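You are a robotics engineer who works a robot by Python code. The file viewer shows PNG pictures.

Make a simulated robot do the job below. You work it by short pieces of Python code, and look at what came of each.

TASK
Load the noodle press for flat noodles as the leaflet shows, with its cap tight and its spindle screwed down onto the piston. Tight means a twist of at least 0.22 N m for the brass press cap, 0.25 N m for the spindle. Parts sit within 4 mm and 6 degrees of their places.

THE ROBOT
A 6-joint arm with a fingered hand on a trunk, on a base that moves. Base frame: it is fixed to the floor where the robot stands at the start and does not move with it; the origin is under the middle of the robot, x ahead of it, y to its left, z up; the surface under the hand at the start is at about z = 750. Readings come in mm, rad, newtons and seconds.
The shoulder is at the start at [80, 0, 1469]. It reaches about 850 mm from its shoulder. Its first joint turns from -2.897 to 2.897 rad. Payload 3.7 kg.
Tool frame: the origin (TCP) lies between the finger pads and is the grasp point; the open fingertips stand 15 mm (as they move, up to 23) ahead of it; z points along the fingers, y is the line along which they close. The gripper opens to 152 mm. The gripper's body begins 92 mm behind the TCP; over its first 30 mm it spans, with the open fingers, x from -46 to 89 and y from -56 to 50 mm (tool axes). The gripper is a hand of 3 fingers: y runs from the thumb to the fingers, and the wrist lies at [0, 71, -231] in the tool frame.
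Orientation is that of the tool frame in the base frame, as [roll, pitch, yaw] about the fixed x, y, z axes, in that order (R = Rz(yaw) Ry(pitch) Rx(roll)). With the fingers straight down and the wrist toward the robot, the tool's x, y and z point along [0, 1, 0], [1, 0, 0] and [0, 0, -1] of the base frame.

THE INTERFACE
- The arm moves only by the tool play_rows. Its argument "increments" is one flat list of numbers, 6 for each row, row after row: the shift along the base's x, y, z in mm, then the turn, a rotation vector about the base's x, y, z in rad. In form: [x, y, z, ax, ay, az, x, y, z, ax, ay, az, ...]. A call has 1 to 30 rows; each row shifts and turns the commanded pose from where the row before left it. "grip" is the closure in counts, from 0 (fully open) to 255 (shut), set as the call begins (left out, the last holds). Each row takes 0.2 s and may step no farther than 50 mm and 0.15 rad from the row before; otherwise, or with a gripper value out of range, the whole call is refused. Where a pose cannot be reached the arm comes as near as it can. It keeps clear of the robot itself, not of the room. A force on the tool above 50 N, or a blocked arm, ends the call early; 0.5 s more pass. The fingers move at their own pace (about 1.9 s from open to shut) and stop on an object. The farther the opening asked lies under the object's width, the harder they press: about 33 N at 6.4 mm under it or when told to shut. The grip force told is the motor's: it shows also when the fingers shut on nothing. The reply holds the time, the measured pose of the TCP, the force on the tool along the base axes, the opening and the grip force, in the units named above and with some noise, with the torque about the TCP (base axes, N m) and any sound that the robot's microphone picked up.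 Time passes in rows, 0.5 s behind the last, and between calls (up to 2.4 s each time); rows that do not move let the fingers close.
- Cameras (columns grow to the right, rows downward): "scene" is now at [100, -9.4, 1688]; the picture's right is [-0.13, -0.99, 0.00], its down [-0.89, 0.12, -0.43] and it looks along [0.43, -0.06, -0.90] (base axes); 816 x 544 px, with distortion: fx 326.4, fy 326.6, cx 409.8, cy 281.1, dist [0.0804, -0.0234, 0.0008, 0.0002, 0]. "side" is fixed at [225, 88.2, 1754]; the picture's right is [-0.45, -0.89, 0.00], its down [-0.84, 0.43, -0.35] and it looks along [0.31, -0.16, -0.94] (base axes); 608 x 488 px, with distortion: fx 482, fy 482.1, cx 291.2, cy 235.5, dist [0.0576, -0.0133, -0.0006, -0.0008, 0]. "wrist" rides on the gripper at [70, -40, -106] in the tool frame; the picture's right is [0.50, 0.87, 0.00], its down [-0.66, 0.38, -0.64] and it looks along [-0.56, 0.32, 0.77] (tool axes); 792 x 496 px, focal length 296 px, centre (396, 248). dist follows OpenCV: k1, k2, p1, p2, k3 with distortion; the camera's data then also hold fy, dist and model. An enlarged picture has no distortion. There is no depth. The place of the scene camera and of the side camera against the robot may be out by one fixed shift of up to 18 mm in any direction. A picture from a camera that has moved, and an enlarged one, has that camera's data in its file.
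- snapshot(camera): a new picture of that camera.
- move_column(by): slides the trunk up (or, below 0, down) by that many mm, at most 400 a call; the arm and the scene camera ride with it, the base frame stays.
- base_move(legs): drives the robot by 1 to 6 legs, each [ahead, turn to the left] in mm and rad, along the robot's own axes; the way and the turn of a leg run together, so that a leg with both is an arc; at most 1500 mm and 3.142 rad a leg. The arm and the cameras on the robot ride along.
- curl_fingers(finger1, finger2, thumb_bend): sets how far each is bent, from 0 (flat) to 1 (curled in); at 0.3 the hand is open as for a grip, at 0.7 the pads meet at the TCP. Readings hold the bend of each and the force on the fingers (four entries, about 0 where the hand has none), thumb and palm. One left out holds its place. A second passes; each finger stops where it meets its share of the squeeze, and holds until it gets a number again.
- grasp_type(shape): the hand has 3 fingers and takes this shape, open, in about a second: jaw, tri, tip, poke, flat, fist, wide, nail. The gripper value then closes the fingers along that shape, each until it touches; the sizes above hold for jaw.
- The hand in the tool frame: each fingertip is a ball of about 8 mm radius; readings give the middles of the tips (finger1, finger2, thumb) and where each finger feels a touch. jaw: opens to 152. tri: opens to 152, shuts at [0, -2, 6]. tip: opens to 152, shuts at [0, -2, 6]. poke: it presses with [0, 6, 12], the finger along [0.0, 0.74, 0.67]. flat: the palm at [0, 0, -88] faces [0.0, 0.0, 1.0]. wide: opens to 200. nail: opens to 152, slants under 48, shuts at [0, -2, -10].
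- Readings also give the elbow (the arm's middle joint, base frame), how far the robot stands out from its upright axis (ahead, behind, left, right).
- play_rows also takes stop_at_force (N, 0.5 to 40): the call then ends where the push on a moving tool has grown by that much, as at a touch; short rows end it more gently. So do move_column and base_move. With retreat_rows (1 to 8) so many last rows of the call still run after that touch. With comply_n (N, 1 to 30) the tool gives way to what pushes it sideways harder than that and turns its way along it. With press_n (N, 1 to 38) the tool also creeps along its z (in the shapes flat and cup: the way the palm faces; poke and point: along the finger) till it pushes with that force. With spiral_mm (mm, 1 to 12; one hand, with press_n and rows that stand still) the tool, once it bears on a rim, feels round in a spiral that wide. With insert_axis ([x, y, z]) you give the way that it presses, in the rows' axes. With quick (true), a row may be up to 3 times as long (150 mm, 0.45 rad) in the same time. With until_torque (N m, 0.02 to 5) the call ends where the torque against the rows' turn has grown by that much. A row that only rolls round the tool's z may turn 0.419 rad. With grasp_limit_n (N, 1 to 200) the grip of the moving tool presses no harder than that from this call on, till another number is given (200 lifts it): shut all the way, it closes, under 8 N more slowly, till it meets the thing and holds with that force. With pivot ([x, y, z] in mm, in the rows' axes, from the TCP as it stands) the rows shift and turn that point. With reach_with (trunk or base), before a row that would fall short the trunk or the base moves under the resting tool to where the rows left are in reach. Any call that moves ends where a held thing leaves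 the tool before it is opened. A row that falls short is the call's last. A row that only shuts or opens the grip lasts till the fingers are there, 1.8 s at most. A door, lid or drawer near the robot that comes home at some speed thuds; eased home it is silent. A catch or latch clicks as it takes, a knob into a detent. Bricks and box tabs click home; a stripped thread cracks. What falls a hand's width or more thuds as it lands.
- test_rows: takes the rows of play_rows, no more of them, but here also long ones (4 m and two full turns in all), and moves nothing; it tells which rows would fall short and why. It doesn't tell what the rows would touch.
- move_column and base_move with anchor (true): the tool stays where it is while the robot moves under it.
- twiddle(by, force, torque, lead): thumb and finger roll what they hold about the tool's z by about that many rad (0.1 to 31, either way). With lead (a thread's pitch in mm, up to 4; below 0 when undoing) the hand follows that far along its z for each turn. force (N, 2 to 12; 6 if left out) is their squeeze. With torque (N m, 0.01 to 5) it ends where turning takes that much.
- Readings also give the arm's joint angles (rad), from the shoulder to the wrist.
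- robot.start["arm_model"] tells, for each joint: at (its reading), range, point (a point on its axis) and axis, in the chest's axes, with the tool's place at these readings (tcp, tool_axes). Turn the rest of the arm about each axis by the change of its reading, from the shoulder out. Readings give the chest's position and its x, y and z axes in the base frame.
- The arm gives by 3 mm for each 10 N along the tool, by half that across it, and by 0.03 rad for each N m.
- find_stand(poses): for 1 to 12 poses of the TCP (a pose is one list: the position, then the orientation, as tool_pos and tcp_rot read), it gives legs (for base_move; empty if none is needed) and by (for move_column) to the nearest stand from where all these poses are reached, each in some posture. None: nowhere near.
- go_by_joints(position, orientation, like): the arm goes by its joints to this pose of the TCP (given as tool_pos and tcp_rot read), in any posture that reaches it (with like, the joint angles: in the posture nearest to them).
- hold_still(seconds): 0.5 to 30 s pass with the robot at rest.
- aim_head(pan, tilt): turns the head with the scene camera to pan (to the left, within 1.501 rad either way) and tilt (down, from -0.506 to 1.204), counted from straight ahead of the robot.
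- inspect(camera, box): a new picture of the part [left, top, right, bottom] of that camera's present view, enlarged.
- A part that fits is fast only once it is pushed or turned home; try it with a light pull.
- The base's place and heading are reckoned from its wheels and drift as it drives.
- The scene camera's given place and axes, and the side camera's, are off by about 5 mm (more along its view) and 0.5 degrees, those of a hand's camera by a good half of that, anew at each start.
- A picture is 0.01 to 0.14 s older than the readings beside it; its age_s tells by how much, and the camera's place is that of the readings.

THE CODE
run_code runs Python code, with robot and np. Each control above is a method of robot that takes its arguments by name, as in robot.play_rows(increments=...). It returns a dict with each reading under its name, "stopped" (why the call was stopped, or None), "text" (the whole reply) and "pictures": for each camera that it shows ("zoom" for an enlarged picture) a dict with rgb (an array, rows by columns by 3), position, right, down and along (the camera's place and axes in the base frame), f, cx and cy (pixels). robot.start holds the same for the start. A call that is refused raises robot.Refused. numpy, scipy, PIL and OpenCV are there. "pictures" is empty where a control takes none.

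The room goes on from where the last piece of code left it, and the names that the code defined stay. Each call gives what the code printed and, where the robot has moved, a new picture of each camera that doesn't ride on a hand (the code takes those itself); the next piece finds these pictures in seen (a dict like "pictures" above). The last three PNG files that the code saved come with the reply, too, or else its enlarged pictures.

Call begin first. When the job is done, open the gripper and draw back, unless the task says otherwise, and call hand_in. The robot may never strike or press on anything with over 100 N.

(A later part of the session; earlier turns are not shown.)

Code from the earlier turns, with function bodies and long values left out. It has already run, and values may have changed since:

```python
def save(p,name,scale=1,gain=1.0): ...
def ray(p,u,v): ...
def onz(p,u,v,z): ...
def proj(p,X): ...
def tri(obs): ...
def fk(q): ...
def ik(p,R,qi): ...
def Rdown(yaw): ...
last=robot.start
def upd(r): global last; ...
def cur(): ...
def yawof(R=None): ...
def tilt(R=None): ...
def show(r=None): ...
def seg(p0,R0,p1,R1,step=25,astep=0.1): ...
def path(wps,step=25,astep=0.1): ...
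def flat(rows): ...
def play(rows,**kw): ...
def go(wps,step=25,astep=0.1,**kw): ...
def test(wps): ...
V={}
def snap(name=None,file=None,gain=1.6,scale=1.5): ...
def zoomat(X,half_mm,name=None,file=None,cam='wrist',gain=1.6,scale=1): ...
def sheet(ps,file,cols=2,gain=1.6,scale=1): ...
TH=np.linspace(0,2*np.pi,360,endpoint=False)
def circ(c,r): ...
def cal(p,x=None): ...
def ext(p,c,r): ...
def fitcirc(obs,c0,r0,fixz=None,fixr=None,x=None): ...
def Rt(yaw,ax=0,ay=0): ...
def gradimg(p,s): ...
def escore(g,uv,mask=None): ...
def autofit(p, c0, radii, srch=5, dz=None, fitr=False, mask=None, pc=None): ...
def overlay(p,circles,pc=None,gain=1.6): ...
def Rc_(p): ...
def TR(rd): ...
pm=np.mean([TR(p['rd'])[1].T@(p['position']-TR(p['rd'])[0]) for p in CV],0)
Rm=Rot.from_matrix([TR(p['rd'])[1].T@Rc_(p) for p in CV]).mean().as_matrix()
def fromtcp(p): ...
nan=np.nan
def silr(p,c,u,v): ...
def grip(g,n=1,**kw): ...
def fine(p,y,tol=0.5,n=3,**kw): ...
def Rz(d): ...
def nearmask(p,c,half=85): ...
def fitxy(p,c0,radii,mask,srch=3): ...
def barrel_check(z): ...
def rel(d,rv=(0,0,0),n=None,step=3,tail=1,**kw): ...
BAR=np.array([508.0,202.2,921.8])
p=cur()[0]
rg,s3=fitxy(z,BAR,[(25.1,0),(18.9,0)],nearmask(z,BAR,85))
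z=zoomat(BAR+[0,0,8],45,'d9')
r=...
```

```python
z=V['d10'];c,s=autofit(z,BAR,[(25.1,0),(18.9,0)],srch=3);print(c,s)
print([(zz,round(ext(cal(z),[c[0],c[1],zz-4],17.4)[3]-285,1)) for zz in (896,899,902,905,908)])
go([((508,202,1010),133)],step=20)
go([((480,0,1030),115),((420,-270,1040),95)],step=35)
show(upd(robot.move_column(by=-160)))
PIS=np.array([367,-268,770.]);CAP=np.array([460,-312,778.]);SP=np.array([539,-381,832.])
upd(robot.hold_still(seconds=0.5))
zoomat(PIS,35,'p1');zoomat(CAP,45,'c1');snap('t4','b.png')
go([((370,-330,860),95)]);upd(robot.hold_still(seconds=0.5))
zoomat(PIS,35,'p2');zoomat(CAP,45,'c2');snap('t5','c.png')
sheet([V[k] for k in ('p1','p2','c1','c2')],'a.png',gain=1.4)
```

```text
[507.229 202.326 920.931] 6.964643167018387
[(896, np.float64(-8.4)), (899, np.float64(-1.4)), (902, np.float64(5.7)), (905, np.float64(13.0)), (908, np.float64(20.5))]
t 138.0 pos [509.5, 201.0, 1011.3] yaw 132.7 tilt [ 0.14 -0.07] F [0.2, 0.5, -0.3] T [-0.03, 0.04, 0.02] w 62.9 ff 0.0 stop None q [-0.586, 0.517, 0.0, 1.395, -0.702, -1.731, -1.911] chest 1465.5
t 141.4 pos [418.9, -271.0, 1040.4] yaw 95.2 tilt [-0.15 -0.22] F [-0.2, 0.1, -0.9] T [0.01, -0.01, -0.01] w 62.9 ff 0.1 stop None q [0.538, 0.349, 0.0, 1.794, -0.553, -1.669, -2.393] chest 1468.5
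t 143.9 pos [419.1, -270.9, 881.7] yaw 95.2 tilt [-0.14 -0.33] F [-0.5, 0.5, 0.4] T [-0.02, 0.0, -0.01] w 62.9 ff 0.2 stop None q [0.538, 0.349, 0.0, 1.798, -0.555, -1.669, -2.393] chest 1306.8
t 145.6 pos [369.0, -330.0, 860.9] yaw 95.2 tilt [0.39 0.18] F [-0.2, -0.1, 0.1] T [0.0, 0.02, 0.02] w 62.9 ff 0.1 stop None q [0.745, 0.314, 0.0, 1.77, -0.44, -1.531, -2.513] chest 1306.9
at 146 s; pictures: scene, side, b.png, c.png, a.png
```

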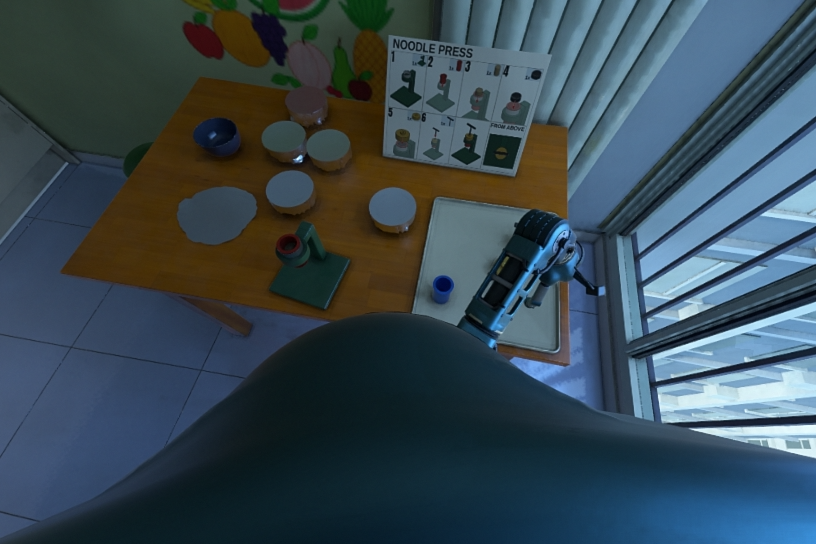

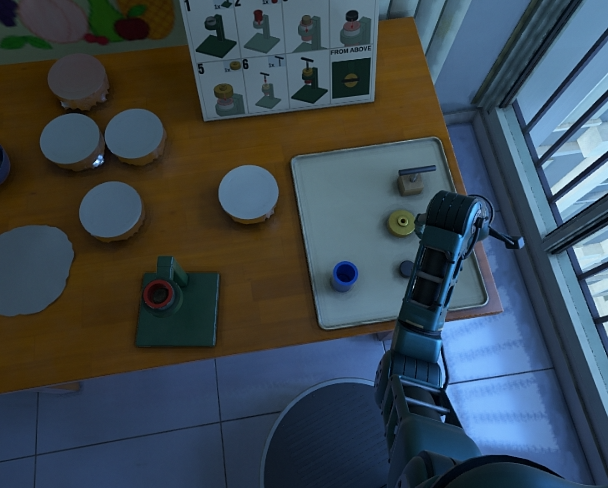

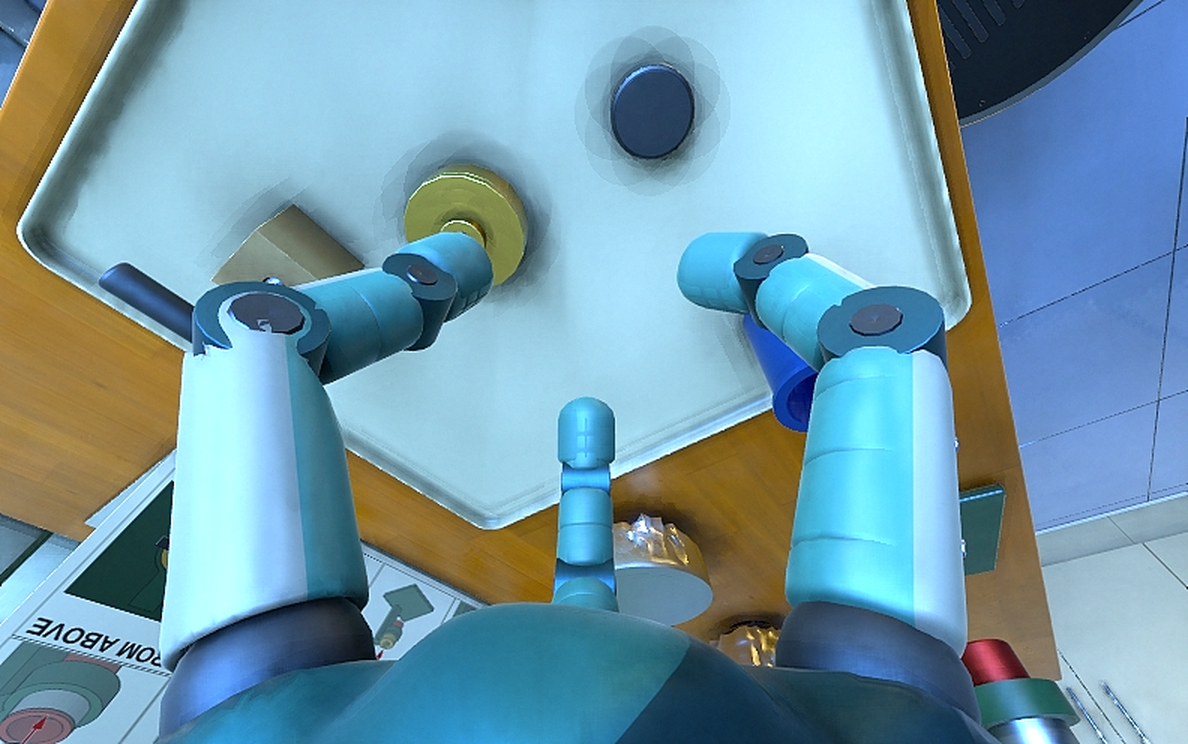

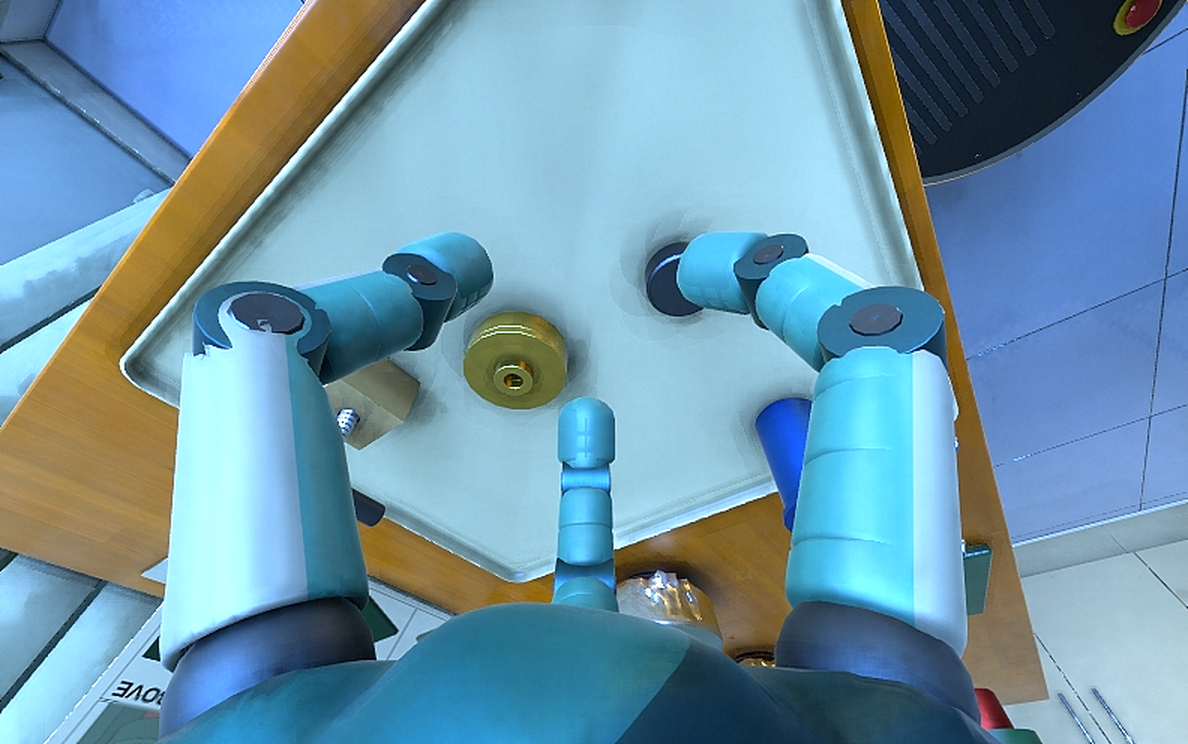

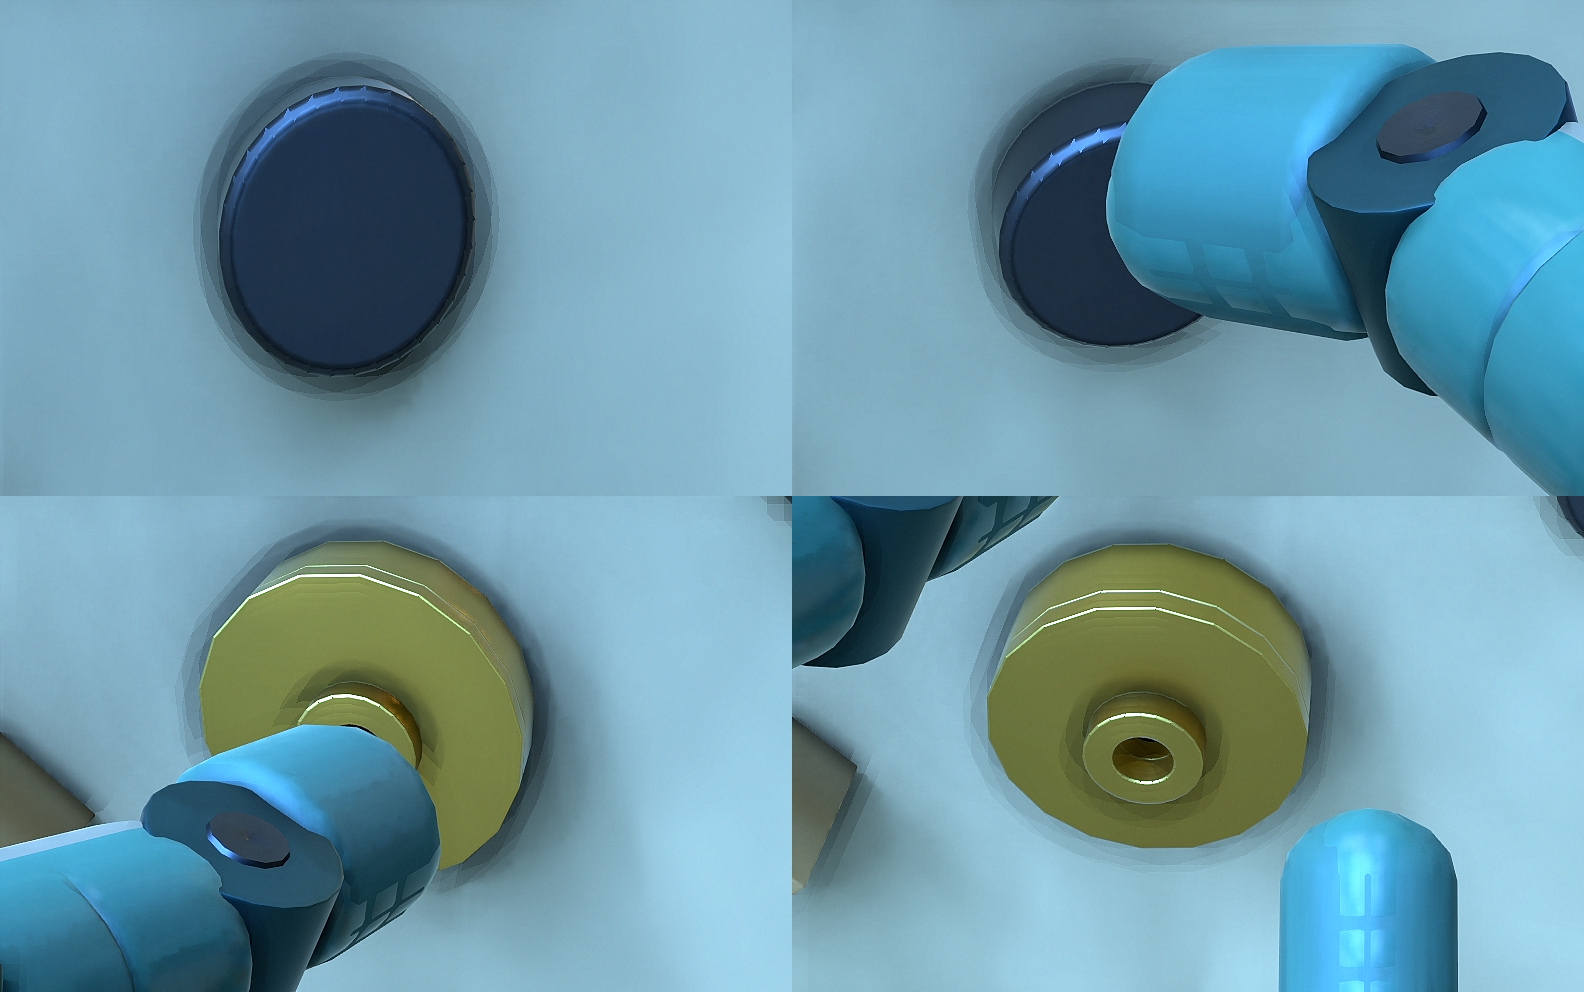

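```python
grip(90,2)
go([((345,-300,830),95)],step=15);upd(robot.hold_still(seconds=0.5))
zoomat(PIS,30,'p3')
go([((370,-268,805),80)],step=15);upd(robot.hold_still(seconds=0.5))
zoomat(PIS,30,'p4')
sheet([V[k] for k in ('p3','p4')],'a.png',gain=1.8)
```

```text
t 148.5 pos [346.5, -299.7, 829.2] yaw 94.6 tilt [-0.13  0.2 ] F [0.1, 0.3, 0.7] T [-0.01, 0.0, -0.01] w 97.8 ff 0.0 stop None q [0.723, 0.185, 0.0, 1.834, -0.463, -1.491, -2.466] chest 1306.9
t 150.3 pos [370.2, -267.4, 805.0] yaw 80.3 tilt [-0.21 -0.23] F [-0.2, -0.4, 1.0] T [-0.03, 0.03, 0.0] w 97.8 ff 0.0 stop None q [0.578, 0.204, 0.0, 1.71, -0.637, -1.588, -2.101] chest 1306.9
at 151 s; pictures: scene, side, a.png
```

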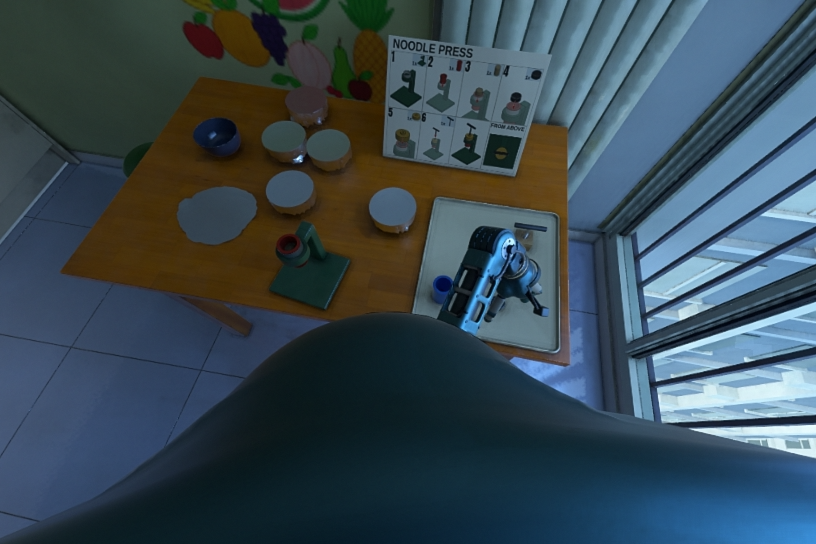

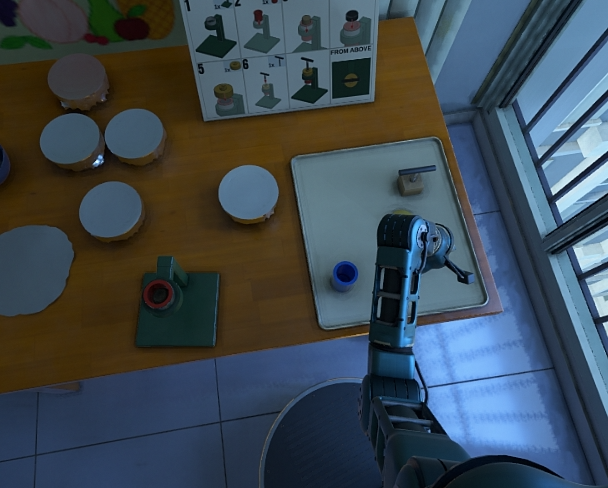

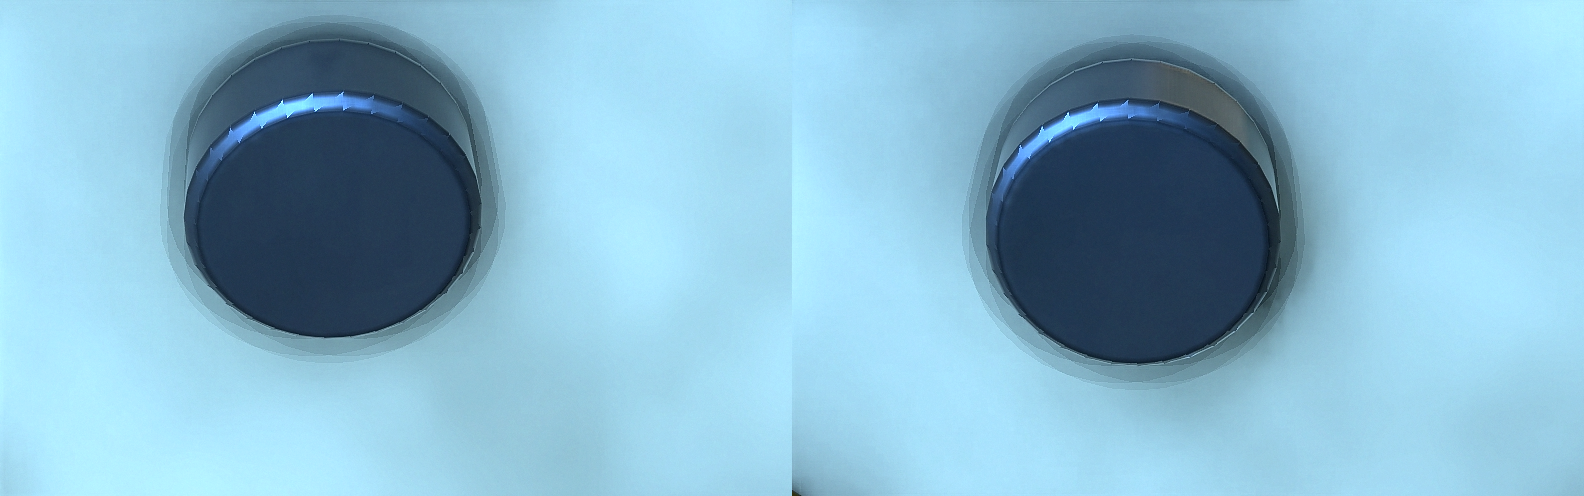

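```python
o=[(V['p1'],(219,475,85,377)),(V['p3'],(184,482,91,338)),(V['p4'],(986-792,1280-792,98,365))]
v,res_=fitcirc(o,PIS,18);print('piston shoulder',v,res_)
PIS=v[:3];RP=v[3]
for p,vv in ((V['p3'],39),(V['p4'],58)):
    print([(z,round(ext(cal(p),[PIS[0],PIS[1],z],RP)[2]-vv,1)) for z in (751,752,753,754,755,756)])
o=[(V['c1'],(199,524,574-496,nan)),(V['c2'],(988-792,1307-792,607-496,848-496))]
v,res_=fitcirc(o,CAP,30);print('cap top',v,res_)
o=[(V['c1'],(nan,nan,694-496,nan)),(V['c2'],(1083-792,1203-792,713-496,804-496))]
print('boss',fitcirc(o,CAP,11))
```

```text
piston shoulder [ 369.848 -271.385  766.338   18.368] [-0.692 -0.593 -0.104 -0.137  0.455  0.379  0.517  0.454  0.081  0.2   -0.363 -0.462]
[(751, np.float64(-7.1)), (752, np.float64(-3.2)), (753, np.float64(0.7)), (754, np.float64(4.7)), (755, np.float64(8.7)), (756, np.float64(12.7))]
[(751, np.float64(-11.9)), (752, np.float64(-8.9)), (753, np.float64(-5.9)), (754, np.float64(-2.9)), (755, np.float64(0.2)), (756, np.float64(3.3))]
cap top [ 464.298 -314.487  775.387   29.334] [-0.621 -0.692  0.408  0.495  0.821 -0.306 -0.125]
boss (array([ 463.031, -315.764,  784.101,   10.748]), array([-0.001, -0.09 ,  0.091,  0.119, -0.125]))
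at 151 s; pictures: none, as the robot has not moved
```

```python
grip(165,2)
go([((PIS[0],PIS[1],790),90)],step=6);upd(robot.hold_still(seconds=0.5))
z=zoomat(PIS,35,'p5')
c,s=fitxy(z,PIS,[(RP,0)],~nearmask(z,PIS,80),srch=2.5);print(c,s)
p=cur()[0]
rel([c[0]-p[0],c[1]-p[1],-14],step=3,stop_at_force=3)
r=rel([0,0,-12],step=0.6,stop_at_force=2)
r=upd(robot.hold_still(seconds=0.6));print(r['text'])
z2=zoomat(PIS,35,'p6')
sheet([overlay(z,[(c,RP)]),overlay(z2,[(c,RP)])],'a.png',gain=1)
```

```text
t 153.6 pos [369.2, -271.0, 789.6] yaw 90.0 tilt [-0.06  0.15] F [0.0, -0.1, 0.5] T [-0.03, 0.02, 0.03] w 52.7 ff 0.1 stop None q [0.609, 0.171, 0.0, 1.702, -0.557, -1.447, -2.234] chest 1306.9
[ 368.898 -273.135  766.338] 4.299027763663485
t 155.6 pos [367.8, -274.2, 775.0] yaw 89.9 tilt [-0.06  0.15] F [0.7, -0.4, -0.2] T [-0.01, 0.02, -0.01] w 52.7 ff 0.0 stop None q [0.614, 0.166, 0.0, 1.653, -0.559, -1.4, -2.208] chest 1306.9
STOPPED stopped in row 12: the force on the tool changed by as much as was asked; the commanded pose now lies on the row's line, as far along as the tool got
t 158.5 pos [370.3, -273.2, 769.8] yaw 89.9 tilt [0.06 0.15] F [-0.5, -0.3, 1.0] T [-0.01, -0.01, 0.04] w 53.0 ff 0.1 stop stopped in row 12: the force on the tool changed by as much as was asked; the commanded pose now lies on the row's line, as far along as the tool got q [0.614, 0.168, 0.0, 1.628, -0.56, -1.381, -2.196] chest 1306.9
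t: 159.1
tool_pos: [370.3, -273.2, 769.8]
tcp_rot: [3.139, -0.001, 3.14]
ft_force: [-0.1, -0.9, 1.2]
mean force: [0.01, 0.22, 0.71]
ft_torque: [-0.03, 0.01, 0.0]
width: 53.4
finger_force: 0.0
shape: jaw
bend: [0.56, 0.56, 0.56]
finger forces: [0.4, 0.3, 0.0, 0.0, 0.0, 0.1]
fingertips: [[29.9, 17.1, 5.8], [-30.8, 18.2, 6.0], [-0.7, -34.7, 6.3]]
touch: [[30.6, 15.4, 16.7], -, -]
joint angles: [0.614, 0.168, 0.0, 1.628, -0.562, -1.381, -2.196]
elbow: [155.5, -53.8, 973.4]
trunk travel left (down, up): [-667.0, 173.0]
robot x, y, heading: [1.0, -1.6, -0.003]
stands out: [439.0, 268.0, 304.0, 350.0]
chest position: [-0.5, -0.2, 1306.9]
chest axes: [[1.0, 0.0, 0.0001], [0.0, 1.0, 0.0], [-0.0001, 0.0, 1.0]]
head pan, tilt: [-0.134, 1.126]
at 159 s; pictures: scene, side, a.png
```

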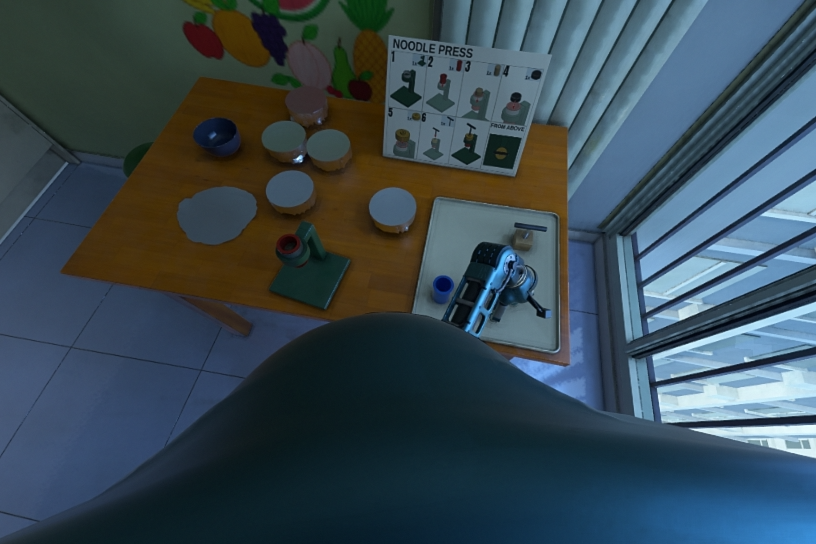

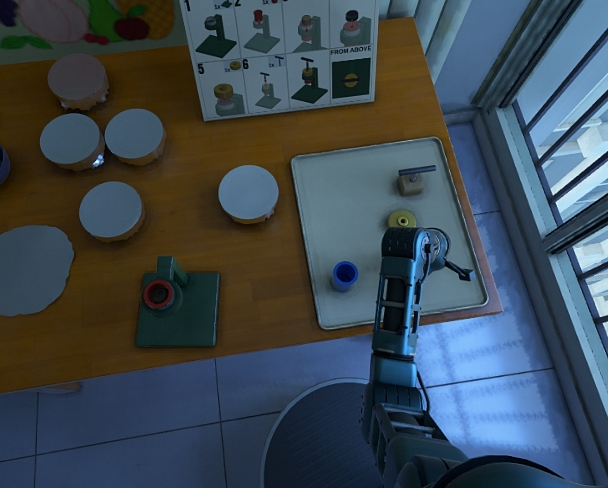

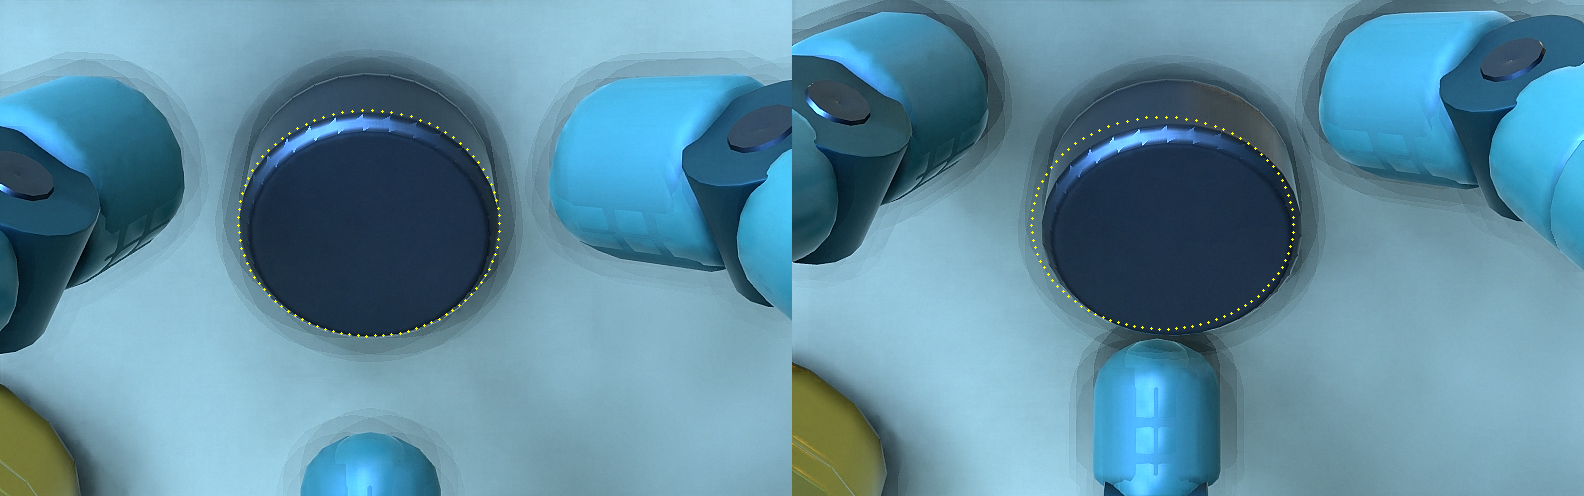

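```python
rel([-0.8,1.4,3.0],step=1.5)
for k in range(3):
    zc_=cur()[0][2]
    if abs(zc_-772.7)<0.45: break
    rel([0,0,772.7-zc_])
grip(186,2);r=grip(255,5,grasp_limit_n=8);print(r['text'])
pg,Rg=cur()
z=zoomat(PIS,35,'p7')
rel([0,0,16],step=4)
z2=zoomat(PIS+[0,0,16],35,'p8');print(last['text'])
sheet([z,z2],'a.png',gain=1.8)
```

```text
t 160.2 pos [367.2, -271.2, 773.4] yaw 89.9 tilt [0.06 0.15] F [-0.1, 0.3, -0.4] T [0.02, 0.02, 0.03] w 53.4 ff 0.0 stop None q [0.613, 0.161, 0.0, 1.649, -0.56, -1.393, -2.201] chest 1306.9
t 160.7 pos [367.7, -271.9, 772.2] yaw 89.9 tilt [-0.06  0.15] F [-0.1, -1.1, 0.3] T [0.06, 0.0, 0.03] w 53.4 ff 0.0 stop None q [0.613, 0.161, 0.0, 1.646, -0.562, -1.391, -2.199] chest 1306.9
t 161.2 pos [367.8, -272.8, 772.6] yaw 89.9 tilt [0.06 0.15] F [0.4, 0.9, 0.7] T [0.03, -0.03, 0.0] w 53.4 ff 0.1 stop None q [0.613, 0.161, 0.0, 1.649, -0.56, -1.393, -2.201] chest 1306.9
t: 164.1
tool_pos: [367.8, -272.7, 772.5]
tcp_rot: [3.139, -0.001, 3.14]
ft_force: [-0.4, 0.8, -0.7]
mean force: [-0.05, 0.07, 0.12]
ft_torque: [0.02, 0.0, -0.02]
width: 33.0
finger_force: 7.8
shape: jaw
bend: [0.62, 0.62, 0.62]
finger forces: [6.3, 6.2, 0.0, 0.0, 6.7, 0.0]
fingertips: [[20.9, 12.3, 6.3], [-21.0, 11.6, 5.3], [0.0, -23.5, 6.2]]
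touch: [[16.0, 9.9, 6.0], [-15.8, 11.1, 5.7], [-0.3, -16.5, 5.8]]
joint angles: [0.613, 0.161, 0.0, 1.649, -0.56, -1.393, -2.201]
elbow: [151.0, -50.0, 975.5]
joints allow a turn about the tool's z of: [1.047, -0.698]
trunk travel left (down, up): [-667.0, 173.0]
robot x, y, heading: [1.0, -1.6, -0.003]
stands out: [431.0, 268.0, 304.0, 341.0]
chest position: [-0.4, -0.2, 1306.9]
chest axes: [[1.0, 0.0, 0.0], [0.0, 1.0, 0.0001], [0.0, -0.0001, 1.0]]
head pan, tilt: [-0.134, 1.126]
t 165.3 pos [368.0, -272.9, 788.0] yaw 89.9 tilt [0.06 0.15] F [0.8, -0.4, -0.4] T [-0.02, -0.02, 0.0] w 33.0 ff 8.2 stop None q [0.613, 0.168, 0.0, 1.7, -0.557, -1.442, -2.232] chest 1306.9
t: 165.3
tool_pos: [368.0, -272.9, 788.0]
tcp_rot: [3.139, 0.001, 3.14]
ft_force: [0.8, -0.4, -0.4]
ft_torque: [-0.02, -0.02, 0.0]
width: 33.0
finger_force: 8.2
shape: jaw
bend: [0.62, 0.62, 0.62]
finger forces: [6.3, 6.2, 0.0, 0.1, 6.7, 0.0]
fingertips: [[20.9, 12.3, 6.3], [-21.0, 11.6, 5.3], [0.0, -23.5, 6.2]]
touch: [[16.1, 9.6, 5.5], [-16.5, 9.8, 5.7], [0.1, -17.2, 5.9]]
joint angles: [0.613, 0.168, 0.0, 1.7, -0.557, -1.442, -2.232]
elbow: [154.6, -55.0, 974.1]
joints allow a turn about the tool's z of: [1.047, -0.698]
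trunk travel left (down, up): [-667.0, 173.0]
robot x, y, heading: [1.0, -1.6, -0.003]
stands out: [432.0, 268.0, 304.0, 341.0]
chest position: [-0.3, -0.2, 1306.9]
chest axes: [[1.0, 0.0, -0.0001], [0.0, 1.0, 0.0001], [0.0001, -0.0001, 1.0]]
head pan, tilt: [-0.134, 1.126]
at 165 s; pictures: scene, side, a.png
```

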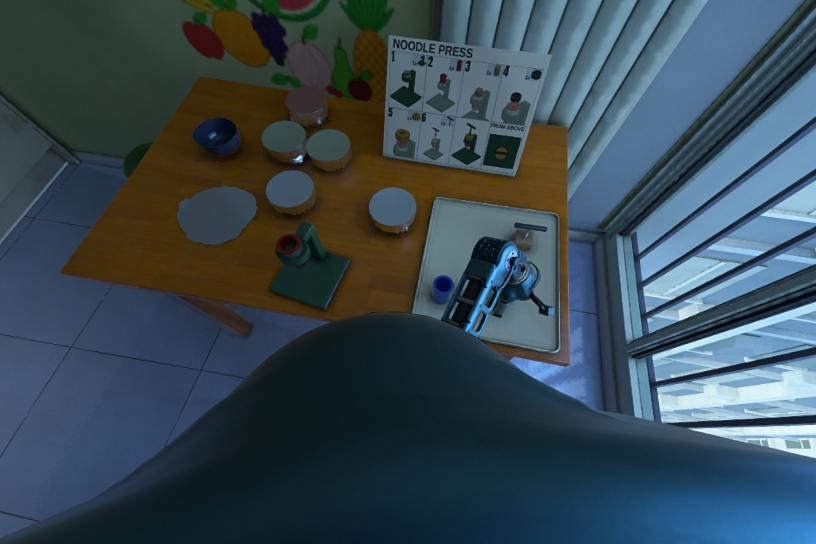

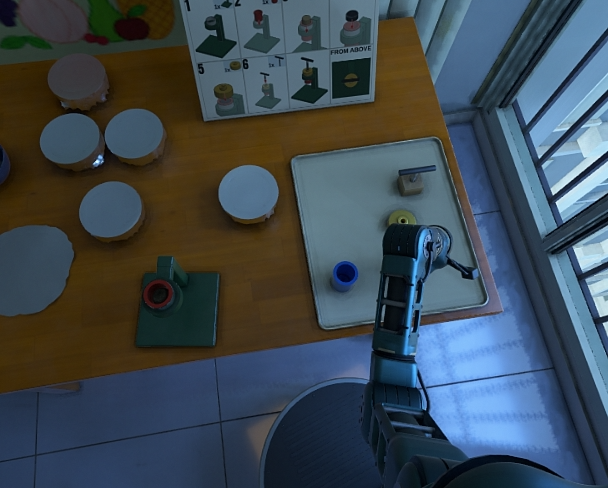

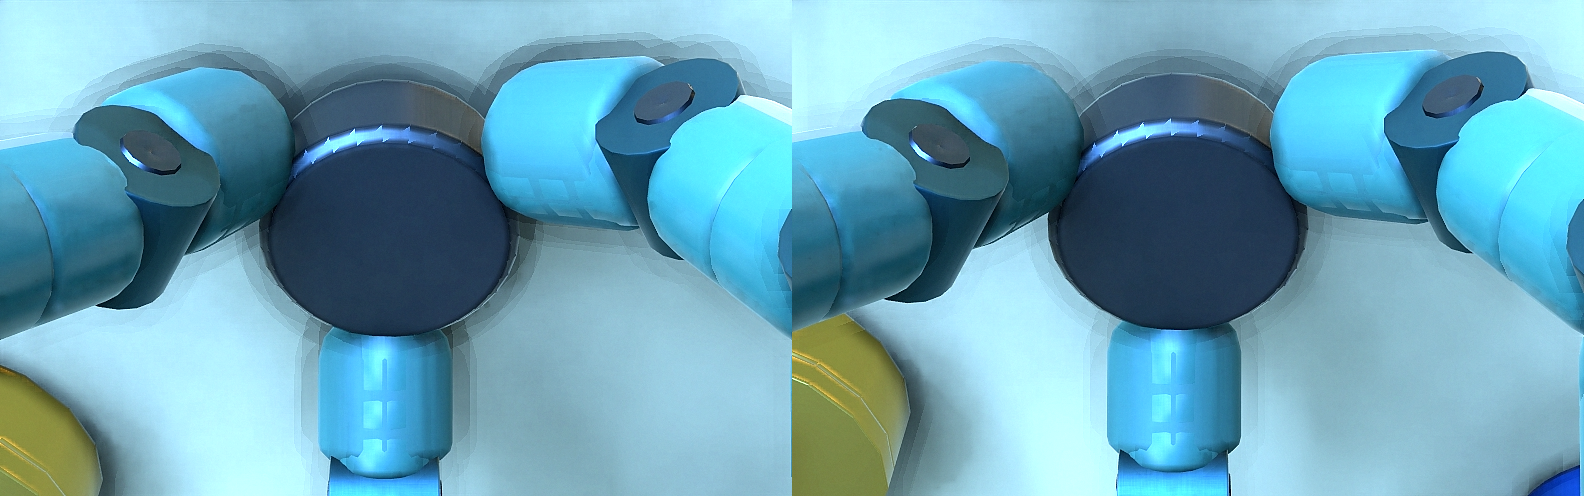

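```python
BAR=np.array([507.8,202.2,921.3])
rel([0,0,60],step=10,tail=0)
show(upd(robot.move_column(by=160)))
go([((470,-20,1010),115),((BAR[0],BAR[1],990),133)],step=30)
go([((BAR[0],BAR[1],947),133)],step=6,stop_at_force=3)
upd(robot.hold_still(seconds=0.5))
def pis_check(name):
    z=zoomat(BAR+[0,0,5],35,name);p=cur()[0]
    sh,s0=autofit(z,p-[0,0,7],[(18.0,0)],srch=2,mask=~(np.abs(np.sin((TH-np.radians(yawof()))*1.5))>2))
    bot,s1=fitxy(z,np.r_[sh[:2],sh[2]-12.4],[(18.0,0)],nearmask(z,BAR,45),srch=1.5)
    rg,s3=fitxy(z,BAR,[(25.1,0),(18.9,0),(25.1,-3)],nearmask(z,BAR,45),srch=2);print('shoulder',sh,s0,'bot',bot,s1,'bar',rg,s3)
    save(overlay(z,[(rg,25.1),(rg,18.9),(sh,18.0),(bot,18.0)],gain=2.2),'a.png',1.5,1)
pis_check('p9')
```

```text
t 166.9 pos [367.0, -273.2, 848.5] yaw 89.9 tilt [0.06 0.03] F [0.0, 0.1, 0.1] T [0.02, -0.01, -0.03] w 33.0 ff 8.1 stop None q [0.613, 0.215, 0.0, 1.873, -0.552, -1.627, -2.347] chest 1306.9
t 169.4 pos [368.5, -273.1, 1008.5] yaw 89.9 tilt [-0.06  0.15] F [0.7, -0.3, 0.4] T [0.03, 0.01, 0.01] w 33.6 ff 7.7 stop None q [0.614, 0.216, 0.0, 1.874, -0.552, -1.632, -2.351] chest 1465.2
t 173.5 pos [508.1, 203.3, 989.9] yaw 132.7 tilt [0.03 0.23] F [0.5, -0.5, 0.0] T [0.04, -0.06, 0.0] w 33.9 ff 7.9 stop None q [-0.588, 0.503, 0.0, 1.344, -0.689, -1.681, -1.864] chest 1464.7
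t 175.7 pos [507.2, 202.9, 946.3] yaw 133.2 tilt [-0.1  -0.14] F [0.5, 0.3, -0.6] T [0.01, 0.0, 0.03] w 34.0 ff 7.3 stop None q [-0.592, 0.492, 0.0, 1.194, -0.688, -1.557, -1.772] chest 1465.3
shoulder [505.959 203.904 942.195] 3.3358518330440865 bot [505.791 203.271 929.795] 5.148593192000287 bar [507.095 203.107 921.3  ] 10.784875057460827
at 176 s; pictures: scene, side, a.png
```

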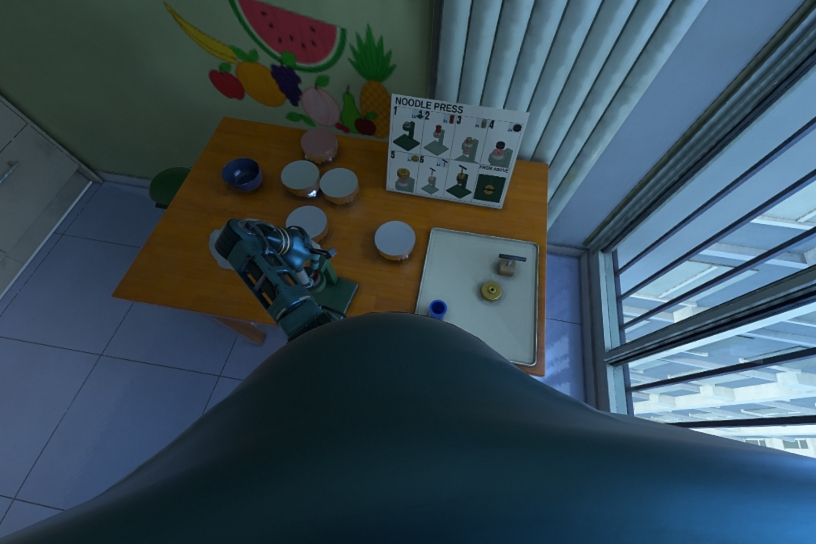

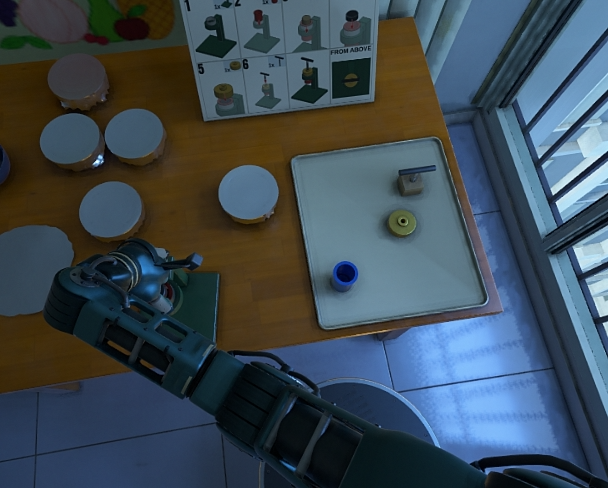

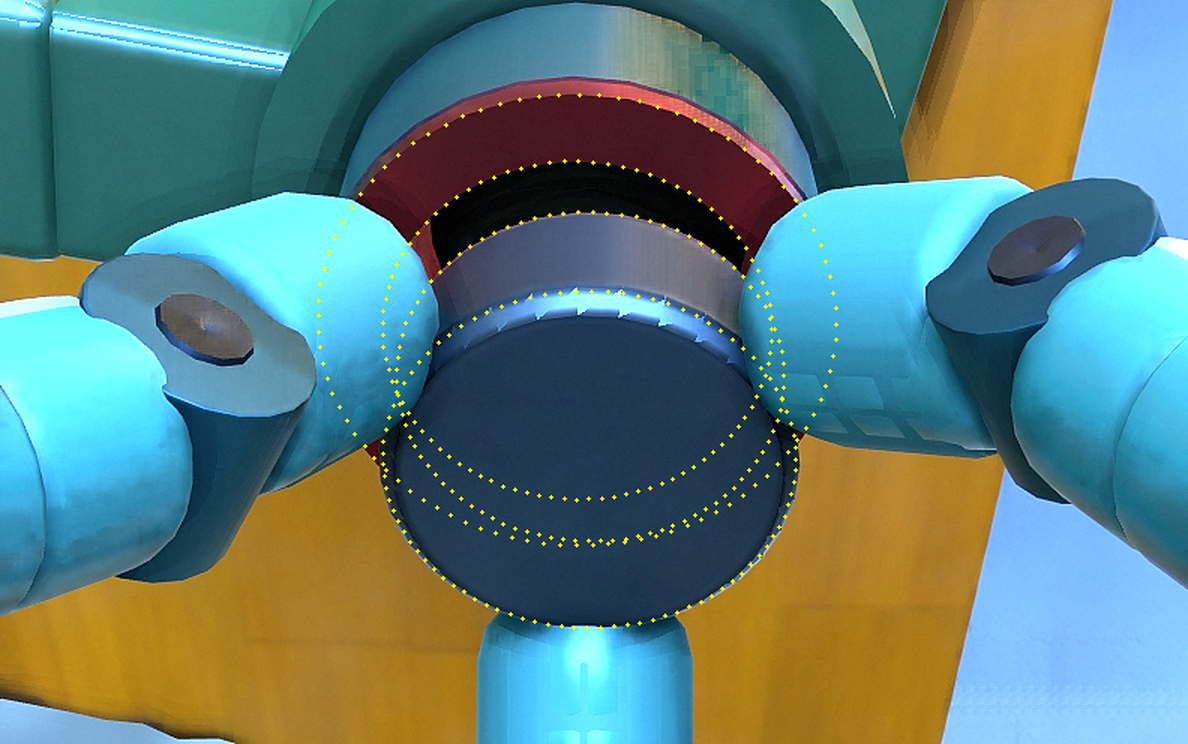

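```python
def intool(p,X):
    pc=cal(p);return pm+Rm@(Rc_(p).T@(np.array(X)-p['position']))
for k,c0 in (('red5',(622.7,-240.9,828.0)),('red6',(622.1,-241.05,849.2)),('ins1',(508.3,201.65,1004.8)),('ins2',(508.0,200.1,995.9))):
    print(k,intool(V[k],c0))
for k,c0 in (('p7',(368,-272.7,766)),('p8',(368,-272.9,782)),('p9',(506,204,941))):
    for r_ in (18.0,18.35):
        c,s=autofit(V[k],np.array(c0,float),[(r_,0)],srch=2);print(k,r_,c,intool(V[k],c),s)
for k in ('p1','p3','p4','p5','p6'):
    for r_ in (18.0,18.35):
        c,s=autofit(V[k],PIS,[(r_,0)],srch=3);print(k,r_,c,s)
```

```text
red5 [ 0.063 -0.966 -6.313]
red6 [ 0.374 -1.181 -6.727]
ins1 [-0.217 -0.76  -6.29 ]
ins2 [-0.188 -0.817 -6.361]
p7 18.0 [ 368.714 -270.278  766.601] [-0.904  0.219  5.448] 3.6825167307049202
p7 18.35 [ 370.104 -269.507  764.42 ] [-2.295  0.982  7.631] 3.6821559562892126
p8 18.0 [ 368.027 -271.284  782.635] [-0.655  0.032  5.014] 3.996870157204766
p8 18.35 [ 369.403 -270.522  780.467] [-2.033  0.79   7.182] 3.9966259526884036
p9 18.0 [505.961 203.922 942.177] [-0.791  0.123  5.111] 3.3365469313818696
p9 18.35 [506.446 205.42  939.995] [-2.178  0.882  7.287] 3.3364204815325427
p1 18.0 [ 369.31  -271.59   769.223] 3.943561758854478
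p1 18.35 [ 369.633 -270.757  764.969] 3.9440254717065097
p3 18.0 [ 369.255 -272.565  767.348] 3.7827393931859623
p3 18.35 [ 370.994 -271.174  764.111] 3.7831360259989526
p4 18.0 [ 370.118 -271.51   767.255] 3.4999789342465677
p4 18.35 [ 371.589 -271.082  764.428] 3.4994300127432374
p5 18.0 [ 369.295 -273.004  766.449] 3.887380486503274
p5 18.35 [ 370.679 -272.241  763.932] 3.8874796401608314
p6 18.0 [ 368.952 -271.727  767.128] 3.59681157556708
p6 18.35 [ 370.327 -270.927  765.003] 3.5960762171735507
at 176 s; pictures: none, as the robot has not moved
```

```python
rel([1.2,-0.4,-4],step=1,stop_at_force=2)
pis_check('p10')
```

```text
t 177.9 pos [507.7, 201.7, 942.4] yaw 133.2 tilt [-0.02 -0.06] F [-0.8, -0.2, 0.5] T [0.03, -0.02, 0.01] w 33.9 ff 8.7 stop None q [-0.588, 0.494, 0.0, 1.18, -0.688, -1.545, -1.763] chest 1465.3
shoulder [508.323 202.451 938.215] 3.3656472897273373 bot [508.128 201.814 925.815] 4.963337436553556 bar [508.474 202.376 921.3  ] 10.485384932879825
at 178 s; pictures: scene, side, a.png
```

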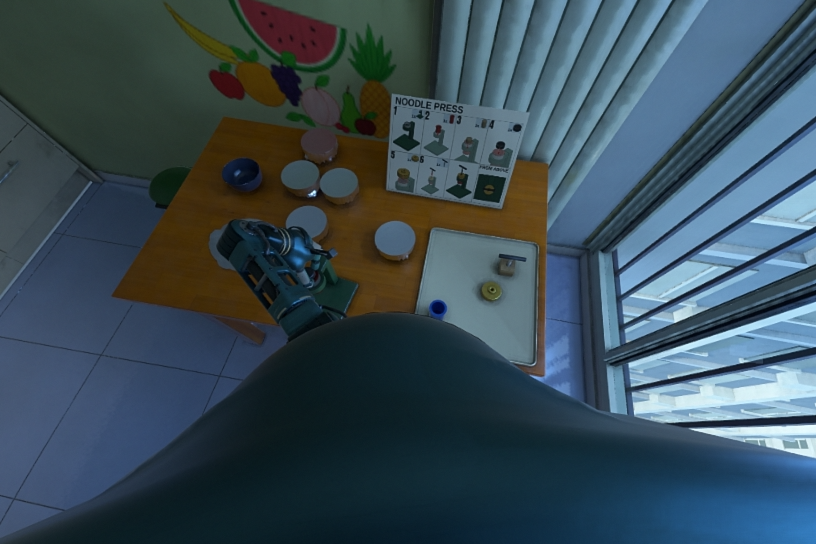

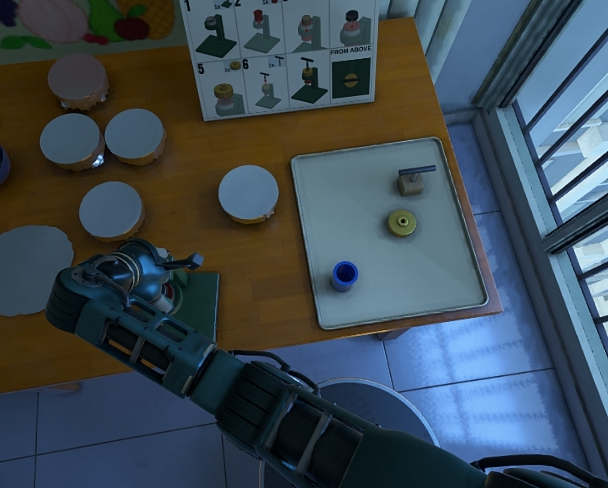

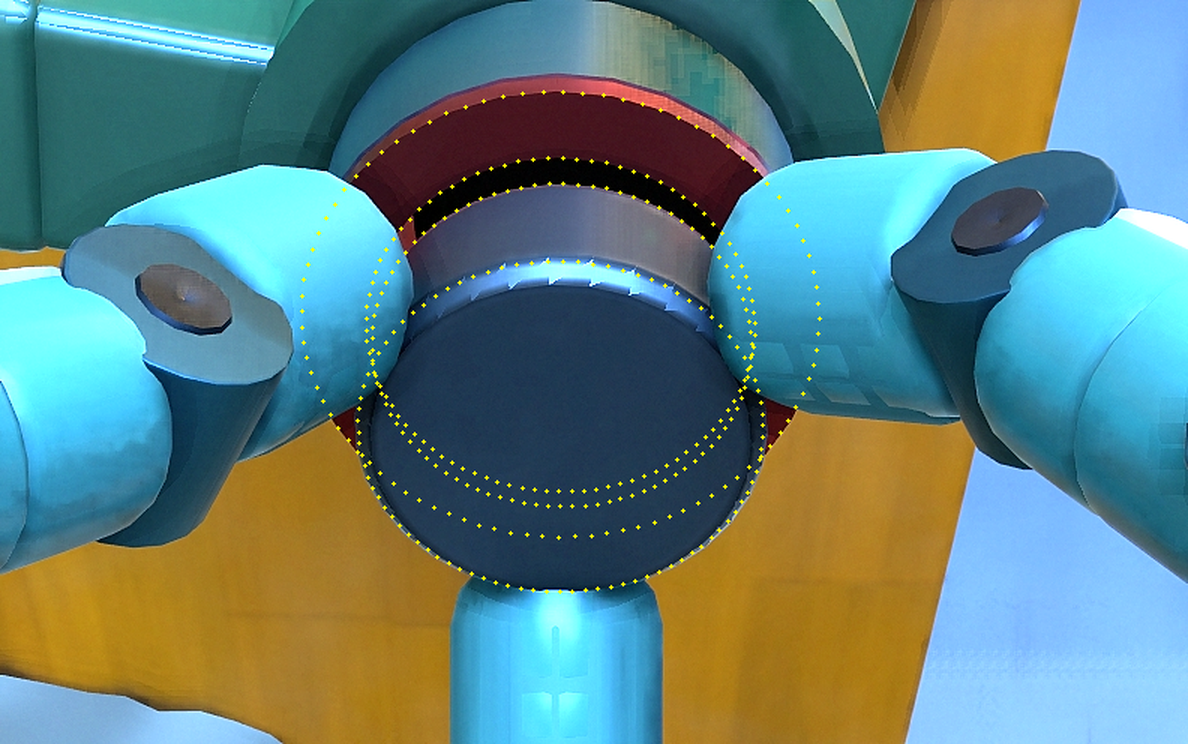

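```python
rel([0,0,-6],step=0.5,stop_at_force=2)
r=upd(robot.hold_still(seconds=0.6));print(r['text'])
z=zoomat(BAR+[0,0,5],35,'p11');save(z,'a.png',1.5,2.2)
```

```text
STOPPED stopped in row 11: the force on the tool changed by as much as was asked; the commanded pose now lies on the row's line, as far along as the tool got
t 180.6 pos [510.0, 200.9, 937.8] yaw 133.2 tilt [-0.02 -0.06] F [-0.6, 0.7, -0.8] T [0.02, -0.02, -0.01] w 33.9 ff 7.4 stop stopped in row 11: the force on the tool changed by as much as was asked; the commanded pose now lies on the row's line, as far along as the tool got q [-0.586, 0.496, 0.0, 1.159, -0.688, -1.529, -1.752] chest 1465.3
t: 181.2
tool_pos: [510.0, 201.0, 937.8]
tcp_rot: [-3.141, -0.001, -2.388]
ft_force: [-0.2, -1.1, 0.5]
mean force: [-0.17, 0.0, 0.2]
ft_torque: [0.01, -0.02, 0.01]
width: 33.9
finger_force: 7.8
shape: jaw
bend: [0.62, 0.62, 0.61]
finger forces: [6.5, 7.3, 0.1, 0.1, 6.0, 0.1]
fingertips: [[20.6, 12.2, 4.8], [-21.6, 11.9, 5.3], [0.0, -23.5, 6.2]]
touch: [[16.2, 9.8, 5.0], [-15.1, 10.3, 6.4], [-0.1, -17.3, 6.0]]
joint angles: [-0.586, 0.496, 0.0, 1.159, -0.688, -1.529, -1.752]
elbow: [242.7, 108.3, 1180.9]
trunk travel left (down, up): [-826.0, 14.0]
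robot x, y, heading: [1.0, -1.6, -0.003]
stands out: [563.0, 268.0, 315.0, 304.0]
chest position: [-0.4, 0.1, 1465.3]
chest axes: [[1.0, 0.0, 0.0], [0.0, 1.0, 0.0], [0.0, 0.0, 1.0]]
head pan, tilt: [-0.134, 1.126]
at 181 s; pictures: scene, side, a.png
```

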